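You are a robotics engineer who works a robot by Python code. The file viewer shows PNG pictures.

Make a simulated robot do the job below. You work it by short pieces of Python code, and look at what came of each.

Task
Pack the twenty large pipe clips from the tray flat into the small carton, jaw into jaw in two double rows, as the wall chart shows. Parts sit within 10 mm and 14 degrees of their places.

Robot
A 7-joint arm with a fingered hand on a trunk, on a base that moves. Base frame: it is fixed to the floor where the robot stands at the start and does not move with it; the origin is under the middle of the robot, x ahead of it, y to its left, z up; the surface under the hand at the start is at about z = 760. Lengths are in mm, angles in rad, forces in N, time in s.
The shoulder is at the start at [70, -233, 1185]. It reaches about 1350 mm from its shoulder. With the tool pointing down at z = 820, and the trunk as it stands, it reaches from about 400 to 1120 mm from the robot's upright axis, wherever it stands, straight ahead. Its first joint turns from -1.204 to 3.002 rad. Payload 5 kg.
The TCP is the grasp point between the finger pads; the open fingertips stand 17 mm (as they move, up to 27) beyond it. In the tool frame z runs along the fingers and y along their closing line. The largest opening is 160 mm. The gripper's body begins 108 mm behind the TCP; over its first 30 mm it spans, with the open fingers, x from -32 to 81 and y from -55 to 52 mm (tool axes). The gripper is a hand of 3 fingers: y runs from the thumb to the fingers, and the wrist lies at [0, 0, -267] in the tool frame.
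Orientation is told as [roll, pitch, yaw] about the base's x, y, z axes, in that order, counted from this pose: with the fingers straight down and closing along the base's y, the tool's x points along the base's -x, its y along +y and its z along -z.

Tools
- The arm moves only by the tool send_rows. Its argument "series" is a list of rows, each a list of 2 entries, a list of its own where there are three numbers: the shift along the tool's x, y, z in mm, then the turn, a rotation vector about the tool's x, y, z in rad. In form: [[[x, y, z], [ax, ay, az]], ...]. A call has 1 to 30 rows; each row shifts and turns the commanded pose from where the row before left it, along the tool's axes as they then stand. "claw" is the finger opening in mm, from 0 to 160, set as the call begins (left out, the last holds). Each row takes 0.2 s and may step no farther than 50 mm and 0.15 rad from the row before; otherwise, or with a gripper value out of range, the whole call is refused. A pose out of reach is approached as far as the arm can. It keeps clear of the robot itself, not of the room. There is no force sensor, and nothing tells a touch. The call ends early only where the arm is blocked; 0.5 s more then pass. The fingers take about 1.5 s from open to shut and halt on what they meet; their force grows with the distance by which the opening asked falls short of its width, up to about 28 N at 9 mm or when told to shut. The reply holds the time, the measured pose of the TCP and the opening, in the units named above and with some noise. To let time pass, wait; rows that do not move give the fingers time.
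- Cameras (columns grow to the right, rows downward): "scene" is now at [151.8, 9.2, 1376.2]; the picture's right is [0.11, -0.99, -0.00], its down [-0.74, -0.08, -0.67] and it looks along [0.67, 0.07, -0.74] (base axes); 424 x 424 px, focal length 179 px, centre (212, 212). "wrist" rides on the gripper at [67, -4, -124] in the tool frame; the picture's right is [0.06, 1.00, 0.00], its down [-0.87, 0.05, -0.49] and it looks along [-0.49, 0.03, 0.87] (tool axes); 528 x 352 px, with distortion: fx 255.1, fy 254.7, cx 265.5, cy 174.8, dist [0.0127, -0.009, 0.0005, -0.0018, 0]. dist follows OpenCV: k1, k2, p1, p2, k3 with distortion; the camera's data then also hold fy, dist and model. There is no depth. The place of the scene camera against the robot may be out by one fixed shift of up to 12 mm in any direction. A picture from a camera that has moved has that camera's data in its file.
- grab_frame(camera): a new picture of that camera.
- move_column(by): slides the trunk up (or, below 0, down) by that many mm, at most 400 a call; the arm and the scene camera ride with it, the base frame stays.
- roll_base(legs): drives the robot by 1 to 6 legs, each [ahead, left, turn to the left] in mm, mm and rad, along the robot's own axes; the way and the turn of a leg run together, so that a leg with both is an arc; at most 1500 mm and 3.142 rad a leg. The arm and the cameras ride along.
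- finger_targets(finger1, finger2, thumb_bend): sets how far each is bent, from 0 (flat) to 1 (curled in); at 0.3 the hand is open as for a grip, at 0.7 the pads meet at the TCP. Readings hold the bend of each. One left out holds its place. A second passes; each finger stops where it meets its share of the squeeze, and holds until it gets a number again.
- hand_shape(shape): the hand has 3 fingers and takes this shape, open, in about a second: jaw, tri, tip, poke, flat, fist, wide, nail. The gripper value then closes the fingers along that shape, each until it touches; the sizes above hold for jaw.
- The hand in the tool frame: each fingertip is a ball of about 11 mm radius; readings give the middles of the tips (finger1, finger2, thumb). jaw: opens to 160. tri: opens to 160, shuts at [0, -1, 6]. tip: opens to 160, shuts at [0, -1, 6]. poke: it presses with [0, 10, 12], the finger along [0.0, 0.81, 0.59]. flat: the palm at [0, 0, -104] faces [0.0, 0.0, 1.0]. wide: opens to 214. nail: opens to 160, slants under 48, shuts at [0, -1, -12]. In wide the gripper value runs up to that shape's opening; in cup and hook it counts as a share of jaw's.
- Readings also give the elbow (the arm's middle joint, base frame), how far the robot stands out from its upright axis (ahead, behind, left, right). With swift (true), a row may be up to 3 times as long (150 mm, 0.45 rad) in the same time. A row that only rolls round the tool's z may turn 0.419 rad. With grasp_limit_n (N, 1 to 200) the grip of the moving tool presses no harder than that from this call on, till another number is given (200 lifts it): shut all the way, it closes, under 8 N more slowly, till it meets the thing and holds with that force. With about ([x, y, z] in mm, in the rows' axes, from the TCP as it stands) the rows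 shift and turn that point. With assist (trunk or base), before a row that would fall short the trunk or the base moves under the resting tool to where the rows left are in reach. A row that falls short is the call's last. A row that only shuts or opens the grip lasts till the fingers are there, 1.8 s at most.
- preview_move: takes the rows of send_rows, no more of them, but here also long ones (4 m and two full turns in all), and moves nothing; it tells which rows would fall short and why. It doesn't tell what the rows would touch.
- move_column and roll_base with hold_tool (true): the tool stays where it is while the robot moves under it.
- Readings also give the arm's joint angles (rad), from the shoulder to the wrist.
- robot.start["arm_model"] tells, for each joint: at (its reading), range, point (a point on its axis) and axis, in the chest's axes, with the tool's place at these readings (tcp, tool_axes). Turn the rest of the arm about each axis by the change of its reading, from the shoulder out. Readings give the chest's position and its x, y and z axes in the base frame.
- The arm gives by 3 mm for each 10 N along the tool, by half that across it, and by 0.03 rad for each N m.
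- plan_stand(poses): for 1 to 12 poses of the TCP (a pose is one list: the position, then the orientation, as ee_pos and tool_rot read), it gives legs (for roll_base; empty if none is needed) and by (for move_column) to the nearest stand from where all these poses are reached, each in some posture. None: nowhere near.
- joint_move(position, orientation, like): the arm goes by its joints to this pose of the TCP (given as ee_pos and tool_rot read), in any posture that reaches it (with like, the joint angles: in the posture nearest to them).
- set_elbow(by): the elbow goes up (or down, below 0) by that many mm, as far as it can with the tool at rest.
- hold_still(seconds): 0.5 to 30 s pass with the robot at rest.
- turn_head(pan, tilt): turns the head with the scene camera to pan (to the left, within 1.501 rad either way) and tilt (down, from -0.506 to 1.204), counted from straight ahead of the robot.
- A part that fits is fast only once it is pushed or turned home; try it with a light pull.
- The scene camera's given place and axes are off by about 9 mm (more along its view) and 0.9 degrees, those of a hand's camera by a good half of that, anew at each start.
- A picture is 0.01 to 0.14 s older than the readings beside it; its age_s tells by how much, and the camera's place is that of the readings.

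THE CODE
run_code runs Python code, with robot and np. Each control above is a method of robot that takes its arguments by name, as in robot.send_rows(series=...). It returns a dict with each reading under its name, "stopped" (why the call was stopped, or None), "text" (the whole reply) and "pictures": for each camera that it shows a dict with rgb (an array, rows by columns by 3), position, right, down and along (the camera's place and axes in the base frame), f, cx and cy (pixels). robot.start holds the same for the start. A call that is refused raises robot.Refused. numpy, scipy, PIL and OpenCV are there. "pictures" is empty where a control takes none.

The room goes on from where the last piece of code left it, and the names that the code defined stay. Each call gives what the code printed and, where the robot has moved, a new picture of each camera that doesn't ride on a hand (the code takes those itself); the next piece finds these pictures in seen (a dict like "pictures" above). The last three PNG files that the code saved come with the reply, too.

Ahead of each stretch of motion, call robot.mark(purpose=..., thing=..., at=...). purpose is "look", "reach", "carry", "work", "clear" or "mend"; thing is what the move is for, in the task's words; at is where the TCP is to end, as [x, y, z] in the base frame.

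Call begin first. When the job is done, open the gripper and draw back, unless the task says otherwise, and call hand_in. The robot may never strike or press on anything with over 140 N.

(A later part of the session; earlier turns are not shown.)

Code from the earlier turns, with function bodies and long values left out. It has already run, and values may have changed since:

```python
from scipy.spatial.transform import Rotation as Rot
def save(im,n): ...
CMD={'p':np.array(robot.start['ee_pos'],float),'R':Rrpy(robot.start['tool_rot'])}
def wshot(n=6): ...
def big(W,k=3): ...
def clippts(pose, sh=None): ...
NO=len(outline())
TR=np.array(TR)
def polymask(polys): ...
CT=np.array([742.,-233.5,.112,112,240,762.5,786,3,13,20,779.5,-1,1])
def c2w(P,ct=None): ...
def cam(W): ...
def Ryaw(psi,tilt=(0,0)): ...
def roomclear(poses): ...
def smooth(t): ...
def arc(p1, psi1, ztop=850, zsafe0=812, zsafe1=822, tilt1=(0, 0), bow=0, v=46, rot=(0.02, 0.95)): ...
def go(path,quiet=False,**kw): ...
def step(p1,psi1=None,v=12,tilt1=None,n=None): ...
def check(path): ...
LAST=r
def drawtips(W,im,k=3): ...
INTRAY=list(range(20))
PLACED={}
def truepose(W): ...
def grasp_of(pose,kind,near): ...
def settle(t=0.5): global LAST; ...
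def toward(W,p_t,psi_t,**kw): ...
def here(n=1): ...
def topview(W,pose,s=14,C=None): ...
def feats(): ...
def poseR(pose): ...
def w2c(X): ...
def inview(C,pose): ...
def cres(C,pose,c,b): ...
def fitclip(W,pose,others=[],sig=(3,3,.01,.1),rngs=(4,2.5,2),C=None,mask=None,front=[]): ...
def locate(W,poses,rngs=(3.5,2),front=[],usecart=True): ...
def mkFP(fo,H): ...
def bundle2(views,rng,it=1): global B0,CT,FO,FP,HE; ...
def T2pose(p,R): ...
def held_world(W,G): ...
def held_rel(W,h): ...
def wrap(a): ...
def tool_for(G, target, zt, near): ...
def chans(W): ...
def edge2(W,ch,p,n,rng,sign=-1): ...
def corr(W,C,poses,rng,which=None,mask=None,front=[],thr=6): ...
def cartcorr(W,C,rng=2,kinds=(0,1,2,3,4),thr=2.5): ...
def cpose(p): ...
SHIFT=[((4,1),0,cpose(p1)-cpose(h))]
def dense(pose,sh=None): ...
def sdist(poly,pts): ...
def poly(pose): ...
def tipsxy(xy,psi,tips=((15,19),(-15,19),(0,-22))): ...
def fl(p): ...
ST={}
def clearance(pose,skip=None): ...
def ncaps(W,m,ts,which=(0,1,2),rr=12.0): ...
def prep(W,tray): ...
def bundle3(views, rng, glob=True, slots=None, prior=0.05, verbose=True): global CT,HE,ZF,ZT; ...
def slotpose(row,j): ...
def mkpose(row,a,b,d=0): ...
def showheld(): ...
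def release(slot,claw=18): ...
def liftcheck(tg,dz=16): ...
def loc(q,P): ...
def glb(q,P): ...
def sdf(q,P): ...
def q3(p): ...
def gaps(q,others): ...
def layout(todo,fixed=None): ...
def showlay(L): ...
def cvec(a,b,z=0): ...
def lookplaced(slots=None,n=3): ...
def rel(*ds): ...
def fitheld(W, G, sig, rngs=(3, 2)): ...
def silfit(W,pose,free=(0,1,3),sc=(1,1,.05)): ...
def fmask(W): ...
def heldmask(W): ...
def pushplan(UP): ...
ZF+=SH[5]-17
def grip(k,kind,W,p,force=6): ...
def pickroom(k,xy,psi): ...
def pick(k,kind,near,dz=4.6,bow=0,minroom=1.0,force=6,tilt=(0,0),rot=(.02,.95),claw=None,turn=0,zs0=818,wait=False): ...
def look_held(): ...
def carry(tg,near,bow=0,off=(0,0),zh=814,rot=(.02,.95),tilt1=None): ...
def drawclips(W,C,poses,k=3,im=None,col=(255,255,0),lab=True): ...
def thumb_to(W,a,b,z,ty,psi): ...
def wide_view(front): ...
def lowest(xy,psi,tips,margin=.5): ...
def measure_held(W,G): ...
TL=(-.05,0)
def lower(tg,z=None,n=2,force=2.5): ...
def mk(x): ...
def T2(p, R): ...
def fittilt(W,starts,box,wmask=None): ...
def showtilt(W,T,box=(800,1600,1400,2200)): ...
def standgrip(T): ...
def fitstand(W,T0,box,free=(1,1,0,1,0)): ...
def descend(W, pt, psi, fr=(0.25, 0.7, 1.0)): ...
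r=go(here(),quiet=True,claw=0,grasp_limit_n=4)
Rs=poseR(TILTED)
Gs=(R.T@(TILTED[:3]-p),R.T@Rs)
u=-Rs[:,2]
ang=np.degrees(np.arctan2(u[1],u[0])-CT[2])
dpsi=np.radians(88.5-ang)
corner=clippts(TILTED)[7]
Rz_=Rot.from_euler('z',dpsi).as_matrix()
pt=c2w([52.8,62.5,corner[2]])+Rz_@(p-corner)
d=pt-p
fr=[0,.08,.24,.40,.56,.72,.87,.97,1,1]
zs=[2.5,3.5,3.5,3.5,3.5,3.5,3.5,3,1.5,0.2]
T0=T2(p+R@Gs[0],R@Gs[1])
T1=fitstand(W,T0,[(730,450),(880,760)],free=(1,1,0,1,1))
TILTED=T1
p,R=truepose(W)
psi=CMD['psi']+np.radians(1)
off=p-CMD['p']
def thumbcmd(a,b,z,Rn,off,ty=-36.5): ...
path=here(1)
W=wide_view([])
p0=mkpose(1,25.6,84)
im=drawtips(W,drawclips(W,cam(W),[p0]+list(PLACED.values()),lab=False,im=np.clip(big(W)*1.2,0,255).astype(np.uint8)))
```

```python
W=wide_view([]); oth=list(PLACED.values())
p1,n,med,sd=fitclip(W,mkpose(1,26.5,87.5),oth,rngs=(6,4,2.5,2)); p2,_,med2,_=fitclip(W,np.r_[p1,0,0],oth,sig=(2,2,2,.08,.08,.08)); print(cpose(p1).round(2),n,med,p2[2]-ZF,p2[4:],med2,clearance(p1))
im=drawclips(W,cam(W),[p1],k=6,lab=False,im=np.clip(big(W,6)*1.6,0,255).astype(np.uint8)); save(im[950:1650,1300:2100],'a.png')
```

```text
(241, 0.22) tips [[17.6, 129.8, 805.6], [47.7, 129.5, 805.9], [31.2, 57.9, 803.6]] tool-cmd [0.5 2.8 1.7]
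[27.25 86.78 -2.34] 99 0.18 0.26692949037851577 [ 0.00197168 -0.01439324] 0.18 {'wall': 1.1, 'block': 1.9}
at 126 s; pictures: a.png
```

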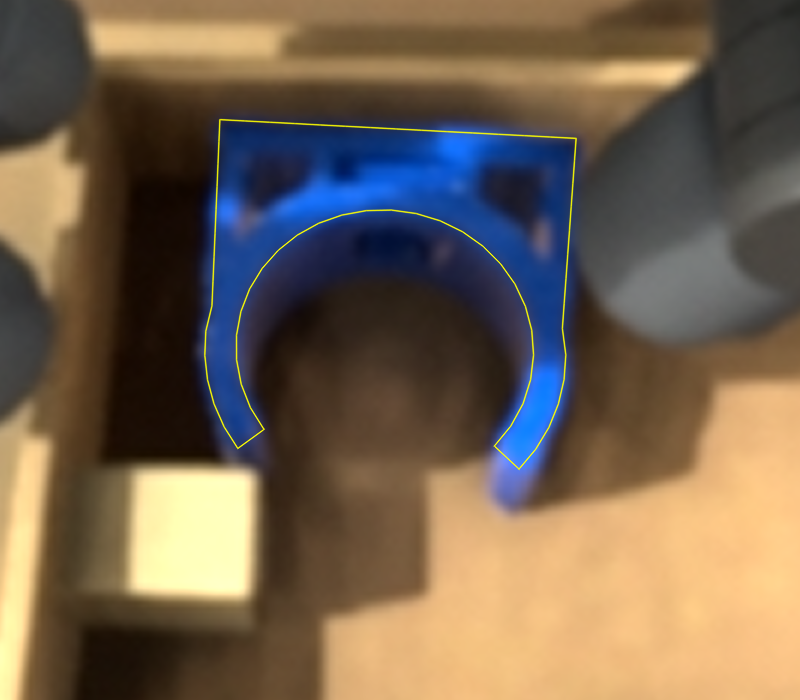

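```python
PLACED[(1,0)]=p1; p,R=truepose(W); off=p-CMD['p']; Rn=CMD['R']
def tpath(pts,ty=-36.1): return [(thumbcmd(a,b,z,CMD['R'],off,ty),CMD['R'],CMD['psi'],CMD['tilt'].copy()) for a,b,z in pts]
path=tpath([(29.5,72,803),(28,84,799),(27.8,88,790),(27.8,88.6,781.3),(27.8,88.6,781),(30.2,91,781),(31.2,95,781),(31.4,99,781),(31.4,101.8,781)]); assert check(path)
robot.mark(purpose='mend',thing='pipe clip in the small carton',at=fl(path[-1][0])); go(path,quiet=True)
PLACED[(1,0)]=mkpose(1,28.8,97.8); W=lookplaced([(1,0)]); print(LAST['fingertips'])
im=drawtips(W,drawclips(W,cam(W),list(PLACED.values()),lab=False,im=np.clip(big(W)*1.4,0,255).astype(np.uint8))); save(im[200:,400:1400],'a.png')
```

```text
rows 9 every row is in reach clear front/side/cab [ 91. 240. 489.]
(1, 0) [27.93 99.05 -1.75] 34 0.21 {'wall': 0.6, 'block': 2.4}
 view (143, 0.32) thumb [ 30.3 101.5 780.9] tool z 787.7 tool-cmd [-0.1  2.5  1.6]
[[15.3, 35.6, 6.5], [-14.8, 35.9, 6.4], [0.3, -36.1, 5.1]]
at 128 s; pictures: scene, a.png
```

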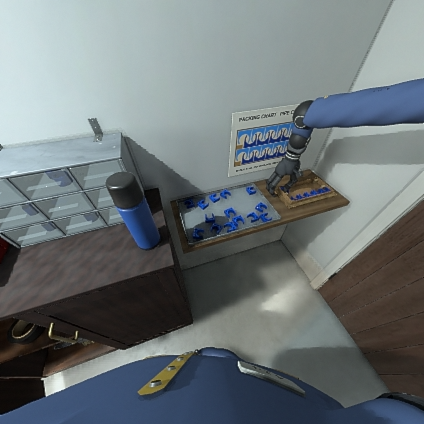

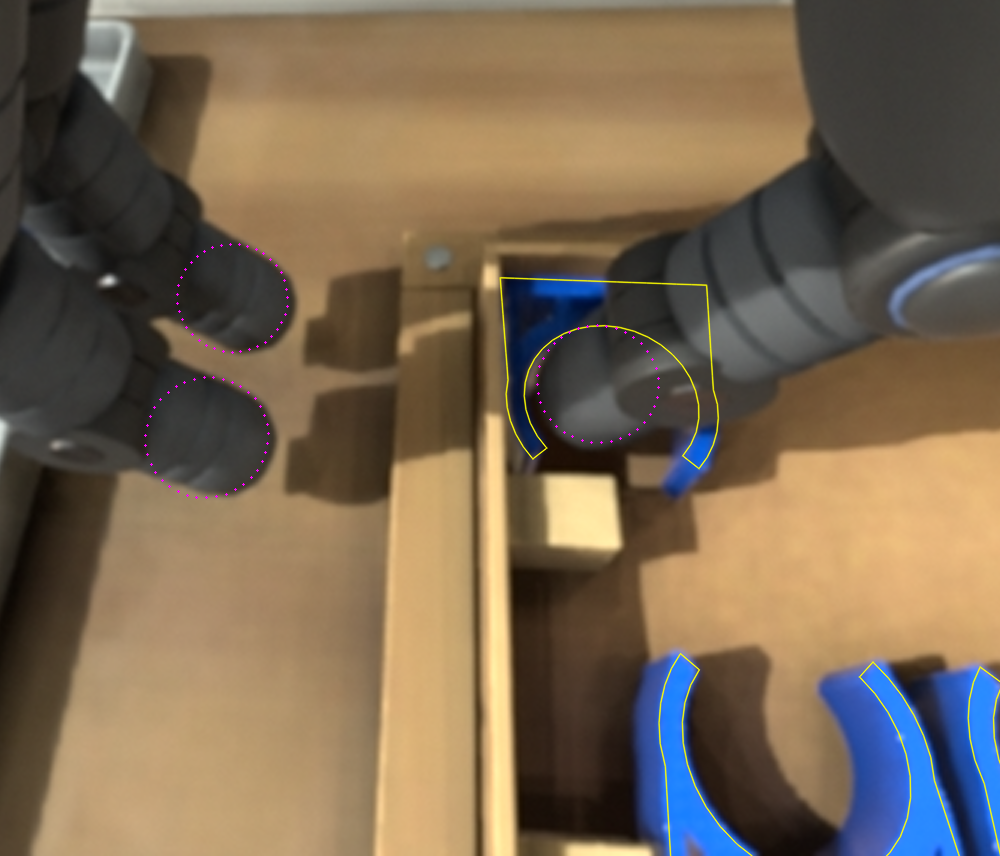

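```python
path=rel((-1.5,-2,3),(-1.5,-2,15),(-1.5,-2,29))
robot.mark(purpose='clear',thing='pipe clip in the small carton',at=fl(path[-1][0])); go(path,quiet=True)
W=lookplaced([(1,0)]); im=drawclips(W,cam(W),list(PLACED.values()),lab=False,im=np.clip(big(W)*1.4,0,255).astype(np.uint8)); save(im[200:,400:1400],'a.png')
for k in INTRAY:
    print(k,[(kind,round(np.degrees(grasp_of(TR[k],kind,1.2)[1])),pickroom(k,*grasp_of(TR[k],kind,1.2))[:2]) for kind in (0,-1,1)])
showlay(layout([(1,1),(1,2),(1,3),(1,4),(2,0),(2,1),(2,2),(2,3),(2,4),(3,0),(3,1),(3,2),(3,3),(3,4)]))
```

```text
(1, 0) [28.07 98.91 -2.24] 59 0.27 {'wall': 0.3, 'block': 2.7}
 view (214, 0.29) thumb [ 29.  100.  810.4] tool z 817.5 tool-cmd [0.  3.  2.3]
0 [(0, -18, (-2.7, 'rim')), (-1, -50, (7.0, 'rim')), (1, 15, (-0.3, 'rim'))]
1 [(0, 231, (-1.0, 7)), (-1, 199, (0.6, 2)), (1, -96, (-0.8, 7))]
2 [(0, 190, (-11.8, 3)), (-1, 158, (-21.2, 'rim')), (1, 222, (-11.4, 3))]
3 [(0, -77, (-3.0, 8)), (-1, -109, (-5.6, 8)), (1, -44, (2.3, 8))]
4 [(0, 196, (-12.4, 5)), (-1, 163, (-12.2, 5)), (1, 228, (4.8, 5))]
5 [(0, 12, (-12.3, 4)), (-1, -20, (-12.8, 4)), (1, 45, (-25.8, 'rim'))]
7 [(0, 87, (-7.8, 1)), (-1, 54, (8.4, 1)), (1, 119, (-6.6, 1))]
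8 [(0, -73, (21.1, 3)), (-1, -106, (19.6, 3)), (1, -41, (19.7, 3))]
10 [(0, -57, (26.6, 5)), (-1, -89, (13.1, 'rim')), (1, -25, (13.1, 4))]
14 [(0, 31, (-2.4, 15)), (-1, -1, (0.8, 15)), (1, 64, (19.1, 7))]
15 [(0, 194, (-6.9, 14)), (-1, 162, (-0.9, 14)), (1, 227, (-9.4, 'rim'))]
16 [(0, 23, (3.6, 14)), (-1, -10, (-0.4, 'rim')), (1, 55, (5.7, 14))]
17 [(0, -55, (-17.6, 'rim')), (-1, -88, (-14.9, 'rim')), (1, -23, (-6.9, 'rim'))]
19 [(0, 7, (17.4, 'rim')), (-1, -26, (2.9, 'rim')), (1, 39, (16.0, 'rim'))]
(1, 1) [27.9 54.4] 0.0 min gap 0.7
(1, 2) [27.9 10.9] 0.0 min gap 0.7
(1, 3) [ 27.9 -32.6] 0.0 min gap 0.7
(1, 4) [ 27.9 -76.1] 0.0 min gap 0.7
(2, 0) [ 28.1 -97. ] 0.2 min gap 1.3
(2, 1) [ 27.6 -54.2] -0.2 min gap 1.3
(2, 2) [ 27.6 -10.9] 0.0 min gap 1.2
(2, 3) [27.3 32.8] -0.0 min gap 1.7
(2, 4) [26.8 77. ] -0.1 min gap 1.5
(3, 0) [-28.3  97.6] -0.1 min gap 1.5
(3, 1) [-27.9  54.6] -0.1 min gap 1.3
(3, 2) [-27.7  11. ] 0.1 min gap 1.6
(3, 3) [-26.8 -32.2] -0.2 min gap 1.0
(3, 4) [-27.5 -76. ] -0.3 min gap 1.7
at 129 s; pictures: scene, a.png
```

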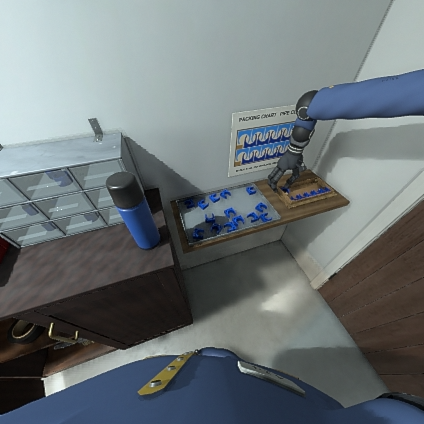

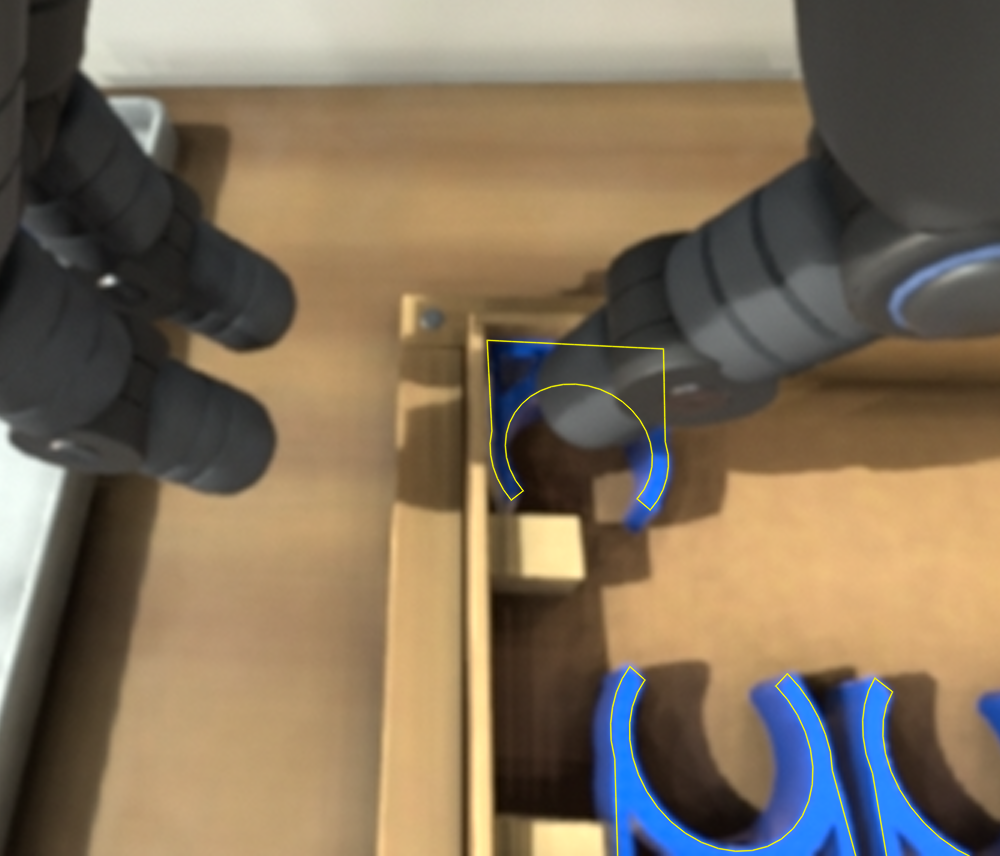

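```python
pick(8,0,-73,dz=4.0,tilt=TL,claw=18.5,wait=False)
W=ST['Wg']; save(drawclips(W,cam(W),[held_world(W,ST['G'])],lab=False,im=np.clip(big(W)*1.1,0,255).astype(np.uint8))[200:,400:1400],'a.png')
```

```text
clip 8 psi -73 room (21.1, 3, 4.1)
rows 11 every row is in reach clear front/side/cab [ 91. 278. 219.]
 hover (695, 0.24) [ 1.4 -0.7 -0.6  1.8 -0.5 -1.9] clip moved [-0.13  0.1   0.   -0.  ] 86 0.21 elbow 217 [[15.3, 19.5, 5.7], [-15.0, 20.2, 5.6], [0.3, -21.6, 5.1]]
 down (653, 0.27) [ 0.45 -0.07  0.13] [ 0.06 -0.02  0.    0.  ]
 gap 8.5 [[14.6, 14.6, 6.2], [-14.7, 15.1, 5.5], [-1.0, -14.9, 5.0]] before [  0.18 -23.93  20.02]
 shut [  1.03 -21.87  18.97] 0.3 93 0.23
at 134 s; pictures: scene, a.png
```

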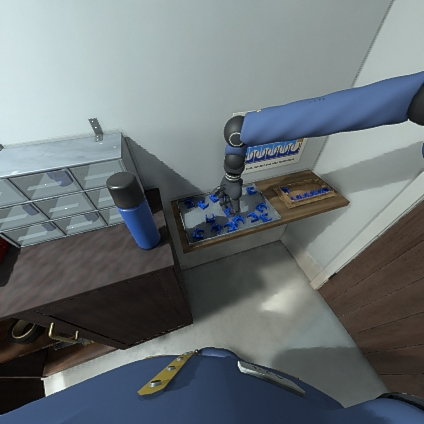

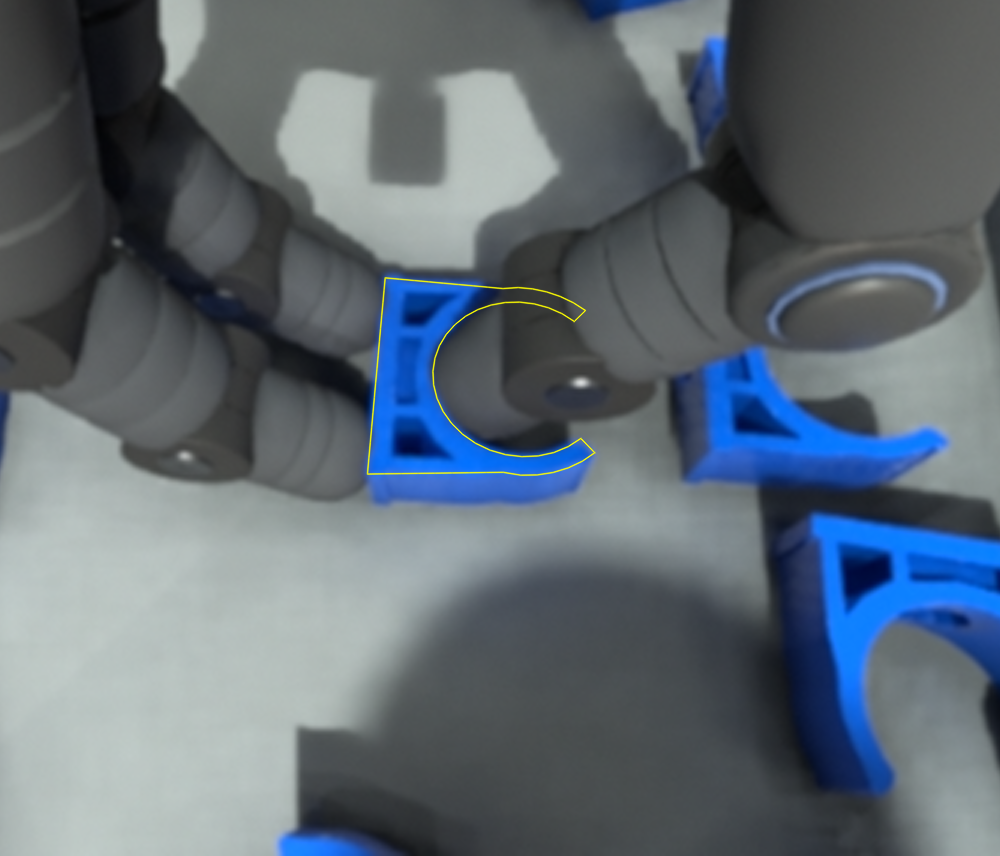

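```python
print([(s,k,sh.round(1).tolist()) for s,k,sh in SHIFT])
tg=mkpose(1,27.4,55.7); OFF=(-1.3,-2.2)
W=carry(tg,-83,off=OFF); print('err',(cpose(ST['h'])-cpose(tg)).round(2)); showheld()
```

```text
[((4, 1), 0, [1.0, 0.4, -2.5]), ((4, 0), -1, [-1.0, -0.5, 0.6]), ((4, 2), 0, [1.2, 2.7, -0.5]), ((4, 3), 0, [-0.4, 2.1, -0.4]), ((4, 4), 0, [1.1, 3.1, 3.1]), ((1, 0), 0, [0.0, 0.0, 0.0])]
rows 11 every row is in reach clear front/side/cab [ 65. 209. 219.]
held [ -0.05 -22.    20.52] yaw 0.13 tilt [-0.001 -0.005] n 80 0.28 | free [  1.1 -22.2  18.4] [-0.015 -0.019] 0.17
 view (561, 0.27) [ 0.7  1.2  0.3 -1.1 -0.   0.5] held at [28.05 54.29  0.12] z 793.8 tool-cmd [1.8 2.  1.4] gap 8.6 elbow 128
err [ 0.65 -1.41  0.12]
at 137 s; pictures: scene, a.png
```

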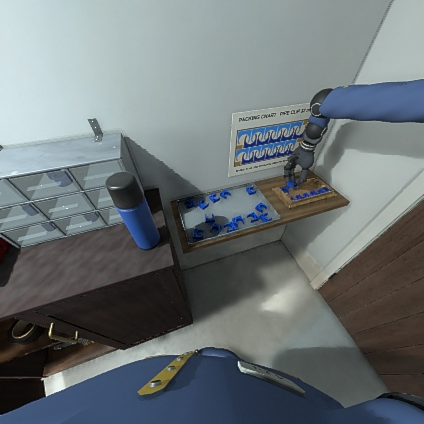

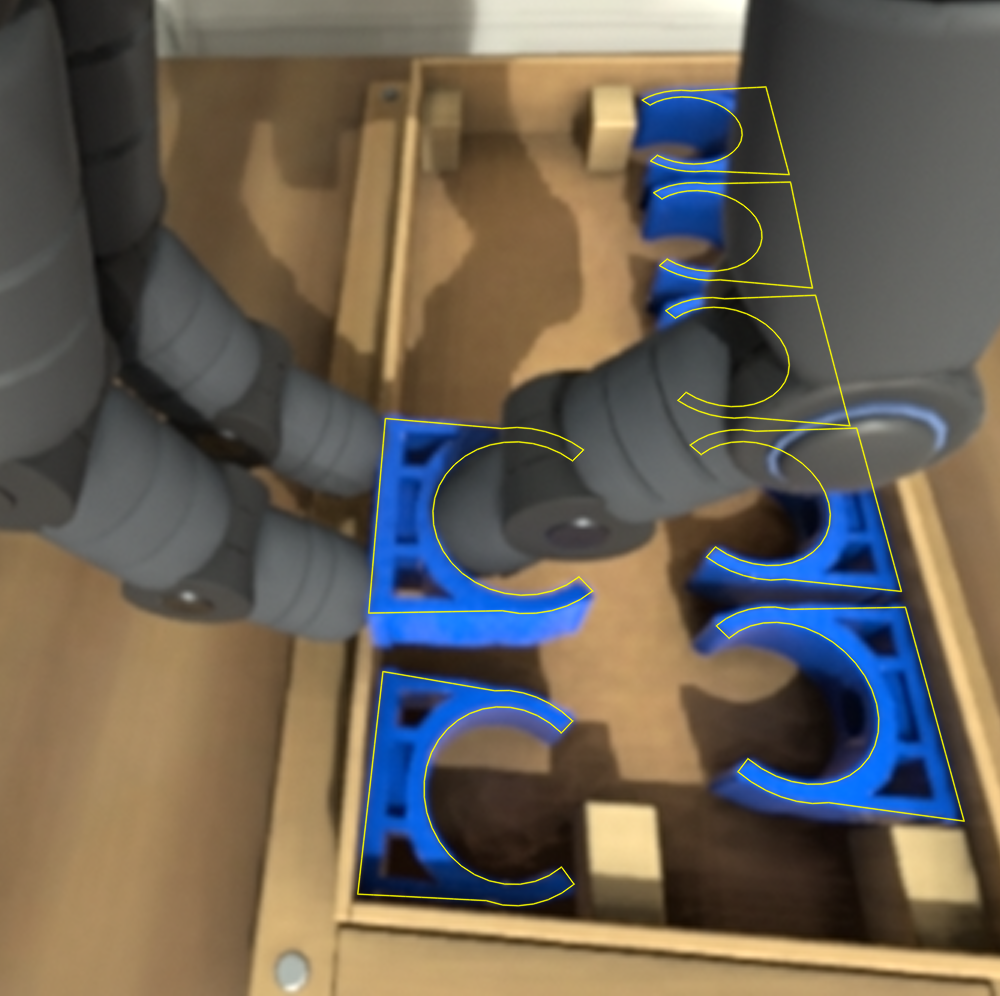

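```python
def lower(tg,z=None,force=2.5,fr=(.15,.55,1.)):
    pt,psi=tool_for(ST['G'],tg,0,CMD['psi']); pt[2]=lowest(pt[:2],psi,LAST['fingertips']) if z is None else z
    go(descend(ST['W'],pt,psi,fr),quiet=True,**({'grasp_limit_n':force} if force else {})); look_held(); e=cpose(ST['h'])-cpose(tg); dz=truepose(ST['W'])[0][2]-pt[2]
    print(' target',cpose(tg).round(2),'err',e.round(2),'tool z',round(pt[2]+dz,1),'of',pt[2].round(1),clearance(ST['h']),LAST['fingertips']); return e,dz
tg=mkpose(1,27.4,56.4); lower(tg); showheld()
```

```text
held [ -0.04 -21.78  20.97] yaw 0.14 tilt [-0.002 -0.001] n 82 0.25 | free [  1.2 -21.8  19.1] [-0.019 -0.004] 0.2
 view (528, 0.27) [ 1.   1.8  1.2 -0.2  0.2 -0.5] held at [27.42 56.97  0.1 ] z 782.5 tool-cmd [1.5 2.5 2.3] gap 8.5 elbow 125
 target [27.4 56.4  0. ] err [0.02 0.57 0.1 ] tool z 804.5 of 803.5 {'wall': 1.7, (1, 0): -0.4} [[14.6, 14.6, 6.2], [-14.7, 15.1, 5.5], [-1.0, -14.9, 5.0]]
at 138 s; pictures: scene, a.png
```

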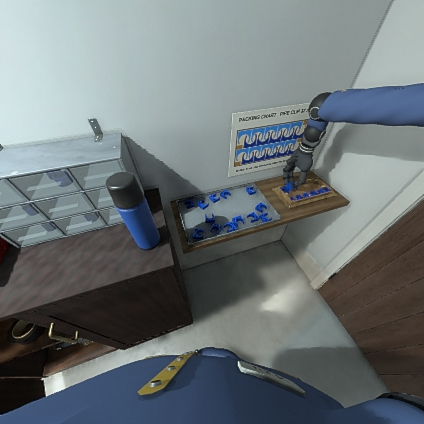

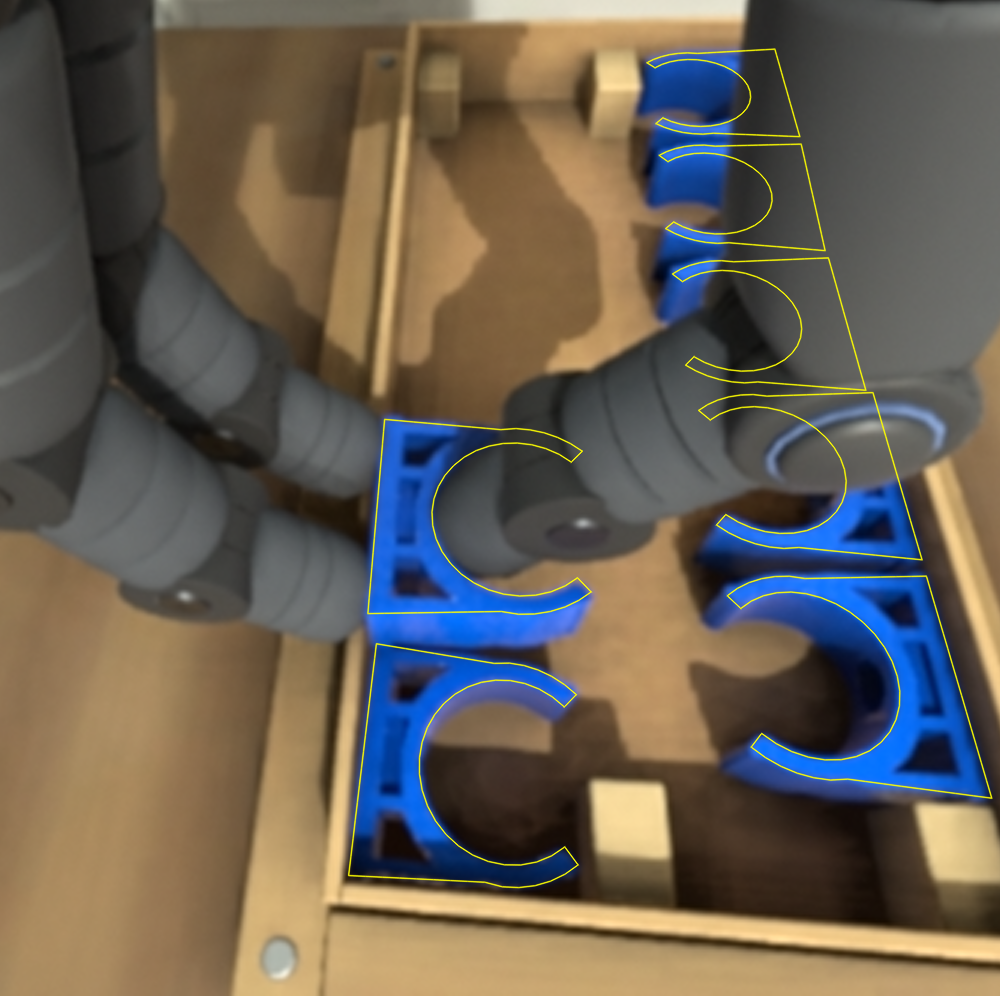

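```python
go(rel((0,-2.4,-.6)),quiet=True); look_held(); print(clearance(ST['h'])); showheld()
```

```text
held [ -0.05 -22.    20.91] yaw 0.07 tilt [-0.002 -0.005] n 82 0.25 | free [  1.  -22.2  18.9] [-0.015 -0.016] 0.16
 view (539, 0.26) [ 0.4  0.2 -0.6 -1.  -0.1 -0.5] held at [27.52 54.94  0.18] z 782.4 tool-cmd [1.8 2.9 2.9] gap 8.0 elbow 125
{'wall': 1.5, (1, 0): 1.5}
at 141 s; pictures: scene, a.png
```

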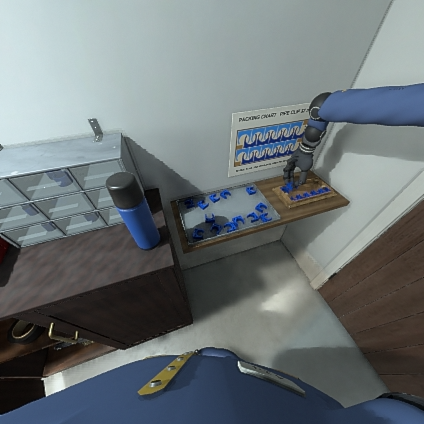

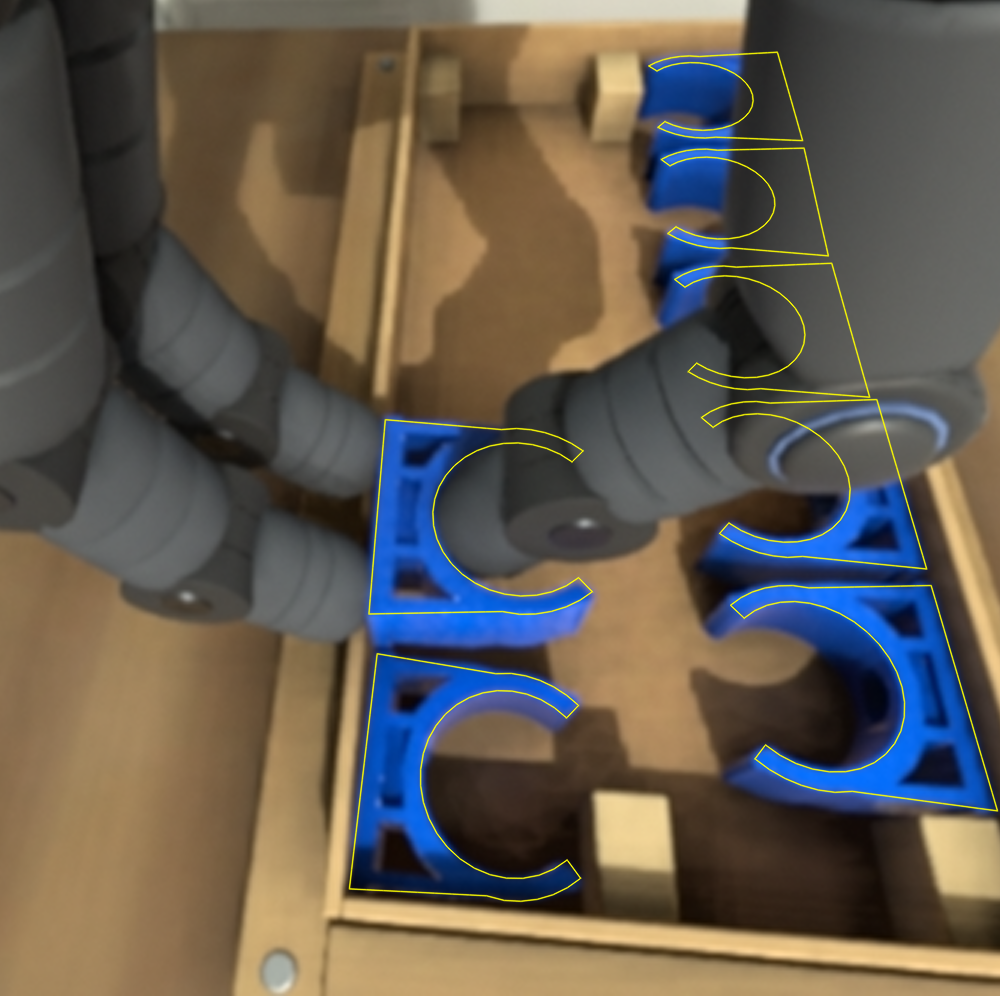

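```python
release((1,1),claw=18.5)
```

```text
landed (1, 1) [26.17 55.06  0.2 ] 76 0.17 shift [-1.35  0.12  0.02] tool moved [-0.4 -0.2 -1.2] free dz,tilt 1.2 [-0.009 -0.011] {'wall': 2.9, (1, 0): 1.5}
   nb (4, 3) [ 0.3 -0.1  0.1] 45 0.17
   nb (4, 4) [ 0.4 -0.1 -0.4] 116 0.26
   nb (1, 0) [0. 0. 0.] 91 0.2
at 143 s; pictures: scene, a.png
```

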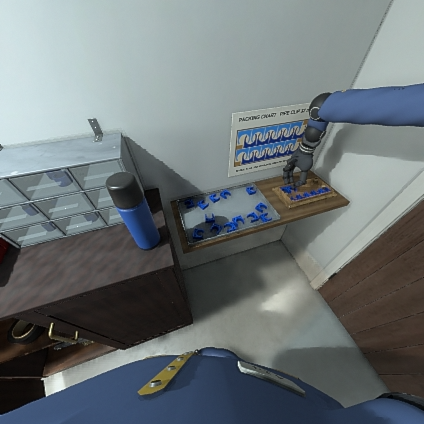

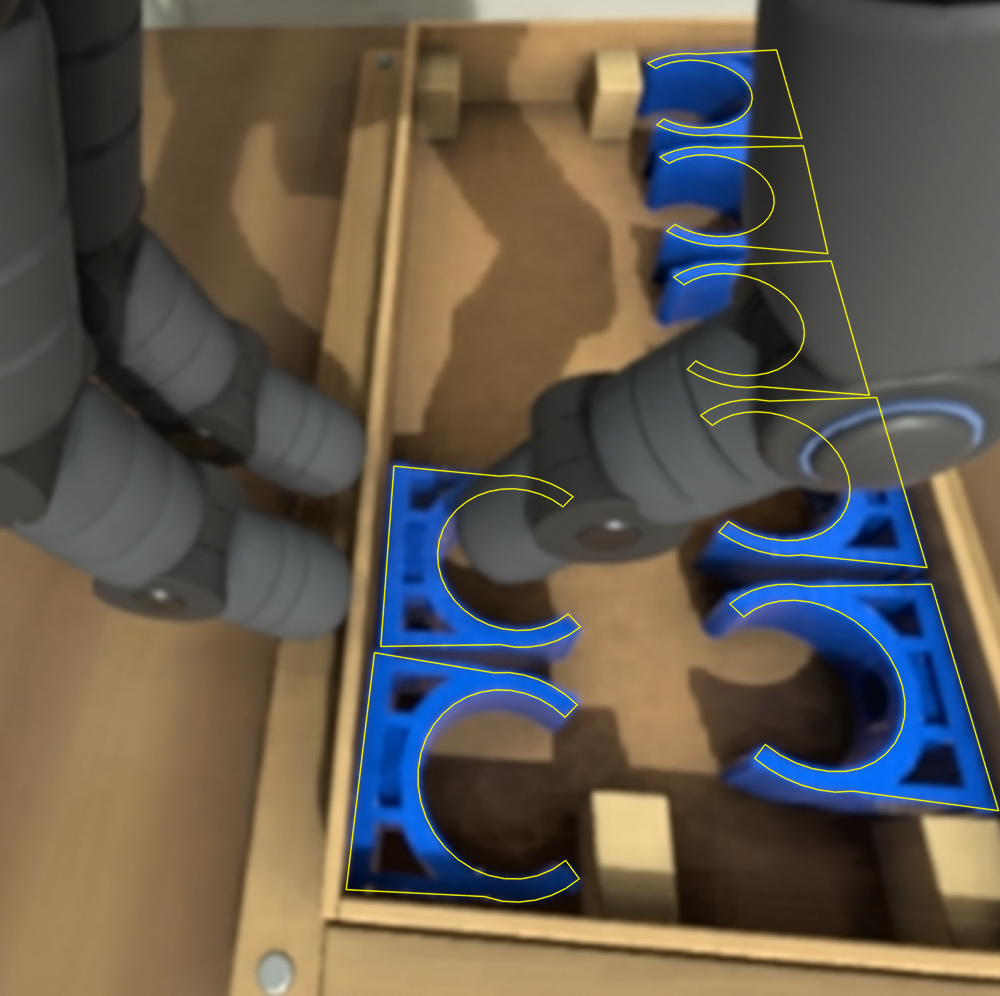

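```python
def seat(slot,b=None,claw=38,a=33.7,W=None,opened=False):
    global off
    W=W or ST['Wr']; off=truepose(W)[0]-CMD['p']; off[2]=min(off[2],1.6); c=cpose(PLACED[slot]); sg=-1 if slot[0] in(2,4) else 1; b=c[1] if b is None else b
    ty=-(claw/2+12.2); z0=(truepose(W)[0]+CMD['R']@[0,ty,5.1])[2]; a0=c[0]-sg*.5
    path=tpath([(a0-sg*2,c[1],z0-1),(a0,c[1],789),(a0+sg*.5,c[1],782.5),(a0+sg*3.5,(c[1]+b)/2,781.5),(a,b,781.5),(a,b,781.5),(a-sg*3,b,785),(a-sg*3.5,b,797),(a-sg*3.5,b,808)],ty); assert check(path)
    robot.mark(purpose='work',thing='pipe clip in the small carton',at=fl(path[4][0])); go(path,quiet=True,claw=claw)
    PLACED[slot]=mkpose(slot[0],a-sg*5,b); W=lookplaced([slot]); print(LAST['fingertips'])
    save(drawclips(W,cam(W),list(PLACED.values()),lab=False,im=np.clip(big(W)*1.25,0,255).astype(np.uint8))[60:,400:1400],'a.png')
seat((1,1))
```

```text
rows 9 every row is in reach clear front/side/cab [ 49. 209. 592.]
(1, 1) [29.13 55.2  -0.12] 68 0.14 {'wall': -0.0, (1, 0): 1.5}
 view (549, 0.28) thumb [ 29.9  54.7 808.9] tool z 815.9 tool-cmd [0.8 2.4 2.9]
[[15.2, 29.3, 7.0], [-14.6, 30.3, 7.0], [-0.2, -30.9, 5.5]]
at 145 s; pictures: scene, a.png
```

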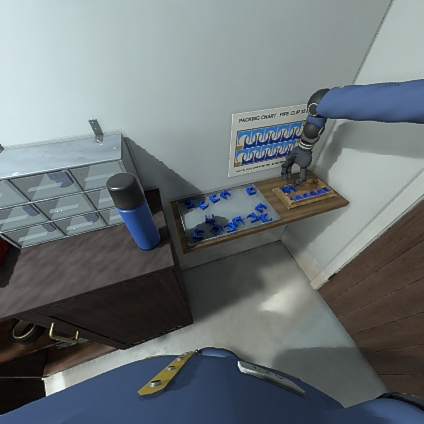

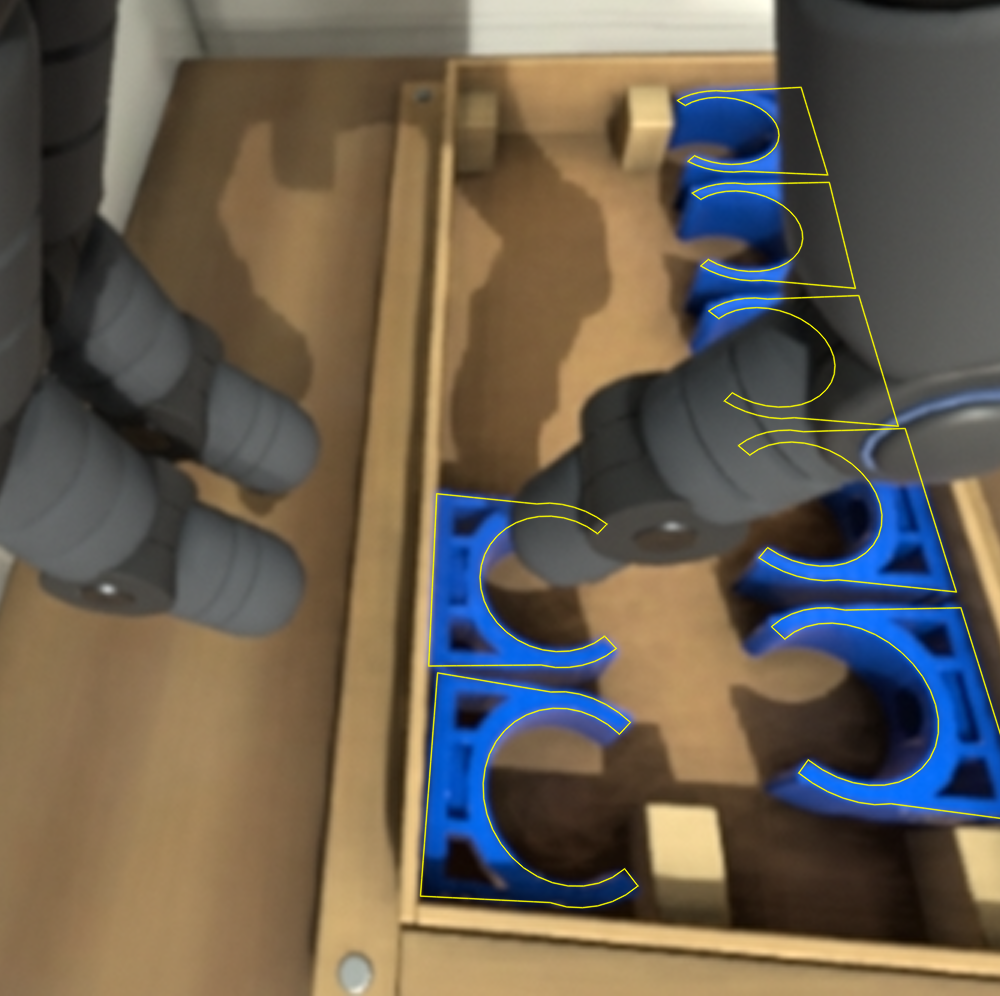

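```python
def grip(k,kind,W,p,force=6):
    G0=held_rel(W,p); r=go(here(),quiet=True,claw=0,grasp_limit_n=force); print(' gap',r['finger_gap'],r['fingertips'],'before',G0[0].round(2))
    W2=prep(wshot(3),INTRAY); W2['dv']=W['dv']+np.r_[np.array(W['r']['ee_pos'])-r['ee_pos'],0,0,0]
    G,n,med=fitheld(W2,(G0[0]+[0,0,0.],G0[1]),(1.5,1.5,.08,.08,.008,.008),(6,4,3,2)); print(' shut',G[0].round(2),np.degrees(np.arctan2(G[1][0,0],-G[1][1,0])).round(1),n,med)
    ST.update(G=G,G0=G,k=k,kind=kind,Wg=W2)
    if k in INTRAY: INTRAY.remove(k)
    assert 4<r['finger_gap']<11 and n>40 and med<.5
def measure_held(W,G):
    if ST['kind']==0: G=(np.r_[.5*G[0][0]-.1,G[0][1:]],G[1]); sig=(.12,1.,1.5,.06,.02,.008)
    else: sig=(1.,1.,.3,.06,.02,.02)
    G1,n,med=fitheld(W,G,sig,(4,2.5,2)); G2,_,med2=fitheld(W,G1,(2,2,2,.08,.08,.08)); h=held_world(W,G1); h2=held_world(W,G2)
    print('held',G1[0].round(2),'yaw',np.degrees(np.arctan2(G1[1][0,0],-G1[1][1,0])).round(2),'tilt',h[4:].round(3),'n',n,med,'| free',G2[0].round(1),h2[4:].round(3),med2)
    ST['q']=(med,np.abs(h2[4:]).max()); assert n>35
    return G1,h
pick(3,0,-77,dz=4.0,tilt=TL,claw=18.5)
tg=mkpose(1,27.4,11.4); print(clearance(tg))
W=carry(tg,-83,off=(-1.9,-1.9)); print('err',(cpose(ST['h'])-cpose(tg)).round(2)); showheld()
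```

```text
clip 3 psi -77 room (20.4, 2, 4.0)
rows 11 every row is in reach clear front/side/cab [ 58. 224. 239.]
 hover (677, 0.22) [ 0.9 -0.   0.6 -0.4 -0.8 -0.4] clip moved [ 0.01 -0.02 -0.   -0.  ] 83 0.17 elbow 185 [[15.5, 19.7, 5.4], [-15.0, 20.0, 7.4], [-0.2, -21.8, 5.6]]
 down (617, 0.23) [0.32 0.14 0.39] [ 0.04 -0.02  0.    0.  ]
 gap 6.3 [[14.9, 14.0, 7.0], [-15.2, 14.1, 7.4], [-0.4, -14.6, 5.5]] before [ -0.11 -23.85  20.34]
 shut [ -0.3  -22.23  20.32] 0.1 94 0.25
{'wall': 1.7, (1, 1): 2.5}
rows 12 every row is in reach clear front/side/cab [ 66. 166. 239.]
held [ -0.16 -22.54  19.77] yaw 0.06 tilt [ 0.006 -0.016] n 80 0.21 | free [  0.4 -22.7  18.6] [-0.004 -0.03 ] 0.18
 view (536, 0.3) [ 0.6  0.8  0.4 -0.8 -0.3 -2.1] held at [25.45 10.97  0.27] z 795.4 tool-cmd [0.1 1.5 2.2] gap 6.2 elbow 122
err [-1.95 -0.43  0.27]
at 153 s; pictures: scene, a.png
```

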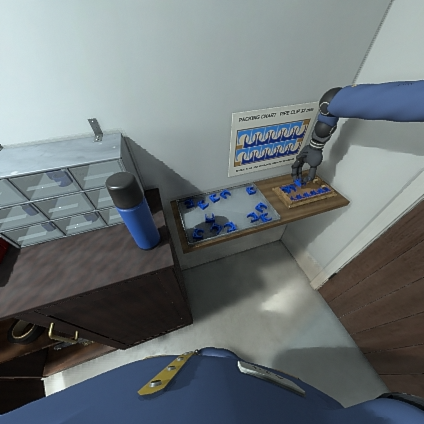

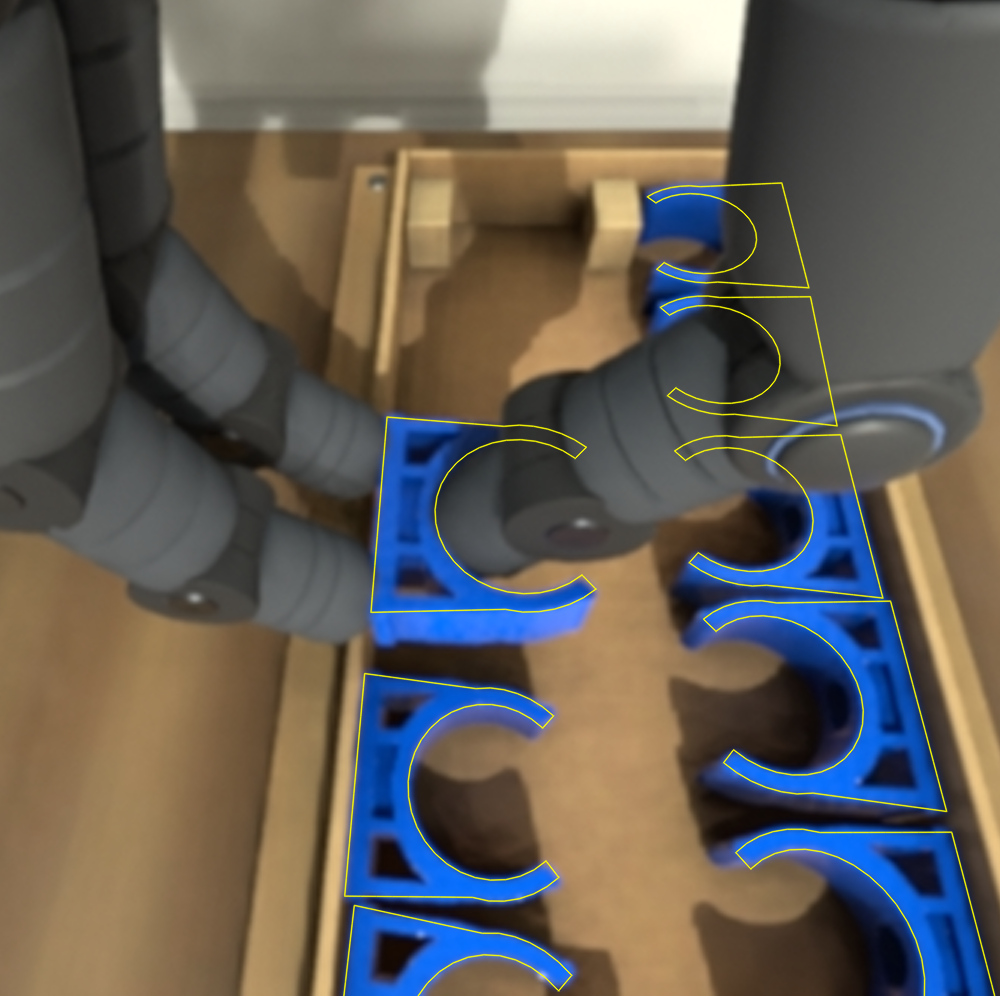

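```python
def okdrop(gmin=1.0):
    c=clearance(ST['h']); med,tl_=ST['q']; good=min(list(c.values())+[9])>=gmin and med<.36 and tl_<.05
    if not good: print('NOT RELEASED',c,ST['q']); showheld()
    return good
def wallz(tg):
    pt,psi=tool_for(ST['G'],tg,0,CMD['psi']); return lowest(pt[:2],psi,LAST['fingertips'],margin=1.0)
tg=mkpose(1,27.0,11.4); lower(tg,z=wallz(tg))
if okdrop():
    release((1,2),claw=38)
```

```text
held [ -0.13 -22.64  21.11] yaw 0.48 tilt [0.001 0.001] n 80 0.24 | free [  0.7 -22.5  20.1] [-0.018  0.01 ] 0.21
 view (524, 0.32) [ 0.9  1.4  0.9 -1.2 -0.2 -0.8] held at [27.16 12.12 -0.71] z 783.7 tool-cmd [0.4 2.2 2.7] gap 4.8 elbow 125
 target [27.  11.4  0. ] err [ 0.16  0.72 -0.71] tool z 805.9 of 805.4 {'wall': 1.7, (1, 1): 2.1} [[14.5, 15.1, 6.9], [-15.2, 14.1, 7.4], [-0.4, -15.9, 6.2]]
landed (1, 2) [27.02 11.24  2.22] 91 0.19 shift [-0.15 -0.87  2.93] tool moved [-0.2 -0.1 -0.3] free dz,tilt 1.3 [-0.011 -0.012] {'wall': 1.3, (1, 1): 1.7}
   nb (4, 2) [ 0.1 -0.2  0.8] 42 0.14
   nb (4, 3) [ 0.3 -0.1 -0.1] 109 0.25
   nb (1, 1) [0.1 0.1 0. ] 102 0.25
at 155 s; pictures: scene, a.png
```

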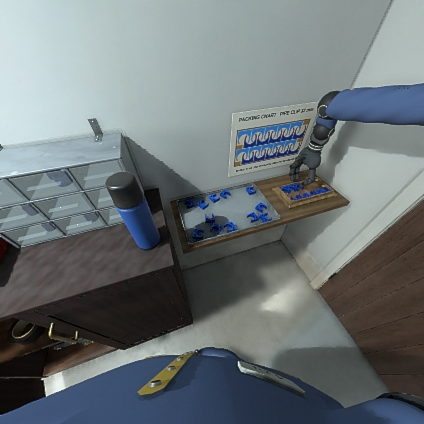

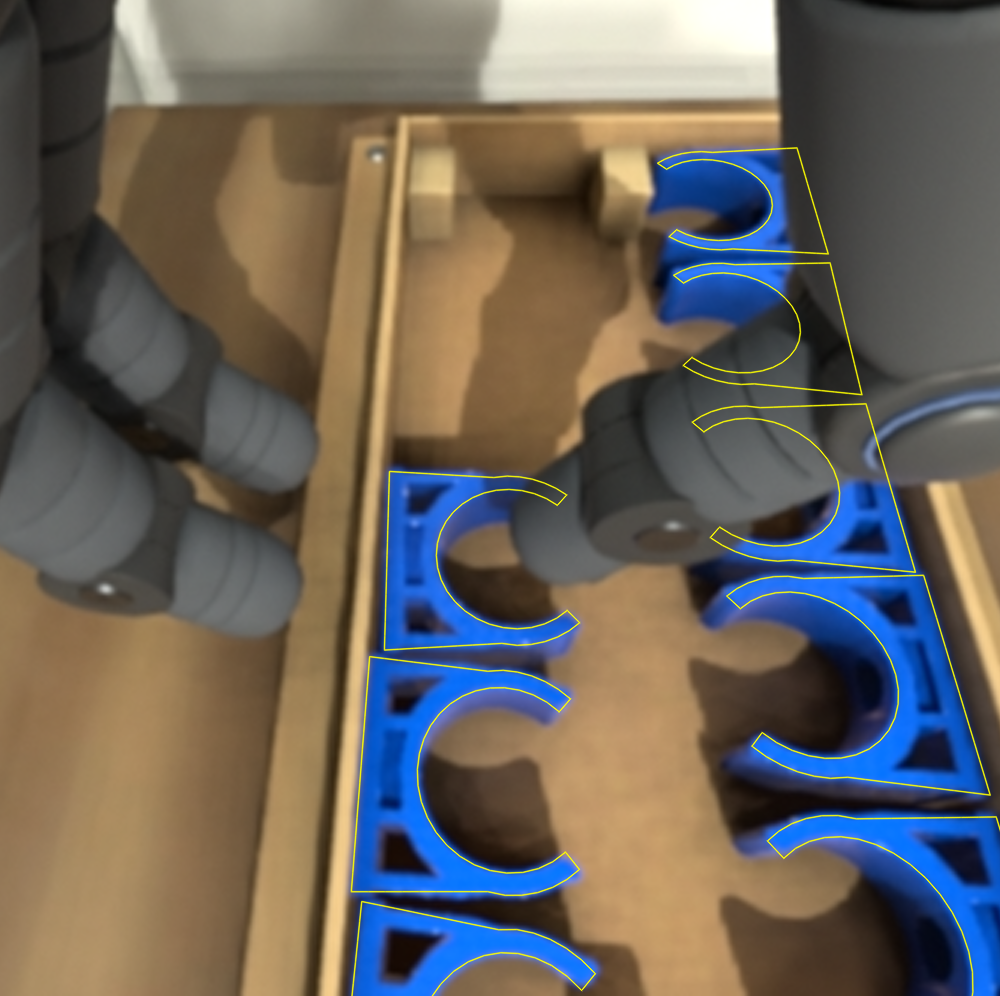

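```python
seat((1,2),b=11.8)
c=cpose(PLACED[(1,2)]); assert c[0]>28 and abs(c[2])<1.5
pick(10,0,-57,dz=4.0,tilt=TL,claw=18.5)
bR=c[1]-20.7; gap=(bR+100-82.8)/3; tg=mkpose(1,27.0,bR-gap-20.7); print(cpose(tg),gap,clearance(tg))
W=carry(tg,-83,off=(-1.0,-1.9)); print('err',(cpose(ST['h'])-cpose(tg)).round(2)); showheld()
```

```text
rows 9 every row is in reach clear front/side/cab [ 48. 165. 635.]
(1, 2) [29.06 12.15 -0.28] 78 0.22 {'wall': -0.0, (1, 1): 1.7}
 view (520, 0.3) thumb [ 30.   12.7 809.3] tool z 815.3 tool-cmd [-0.   2.3  2.2]
[[14.8, 30.1, 6.8], [-14.7, 30.2, 6.1], [0.6, -31.2, 4.5]]
clip 10 psi -57 room (26.6, 5, 4.1)
rows 9 every row is in reach clear front/side/cab [ 55. 180. 353.]
 hover (463, 0.22) [ 1.2 -0.1 -1.1  2.8  0.8  1. ] clip moved [-0.16  0.09  0.    0.  ] 87 0.17 elbow 142 [[15.1, 20.5, 6.2], [-15.2, 20.1, 5.5], [-0.1, -21.7, 5.1]]
 down (325, 0.27) [ 0.33 -0.43 -0.29] [-0.09  0.02  0.    0.  ]
 gap 9.2 [[15.2, 14.3, 5.9], [-15.3, 12.5, 5.7], [0.4, -15.9, 4.3]] before [  0.58 -23.7   19.57]
 shut [  0.68 -23.08  19.54] 1.8 94 0.23
[ 27.        -32.1313054   0.       ] 2.8843472977936435 {'wall': 2.1, (1, 2): 2.9}
rows 10 every row is in reach clear front/side/cab [ 63. 122. 353.]
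held [  0.29 -23.15  18.89] yaw 1.63 tilt [ 0.007 -0.018] n 79 0.23 | free [  0.5 -23.4  18.2] [ 0.012 -0.039] 0.17
 view (470, 0.32) [ 0.3  1.6  0.7 -0.6 -0.3  0.2] held at [ 26.59 -32.12  -0.02] z 796.6 tool-cmd [0.4 2.3 2.6] gap 8.7 elbow 125
err [-0.41  0.01 -0.02]
at 165 s; pictures: scene, a.png
```

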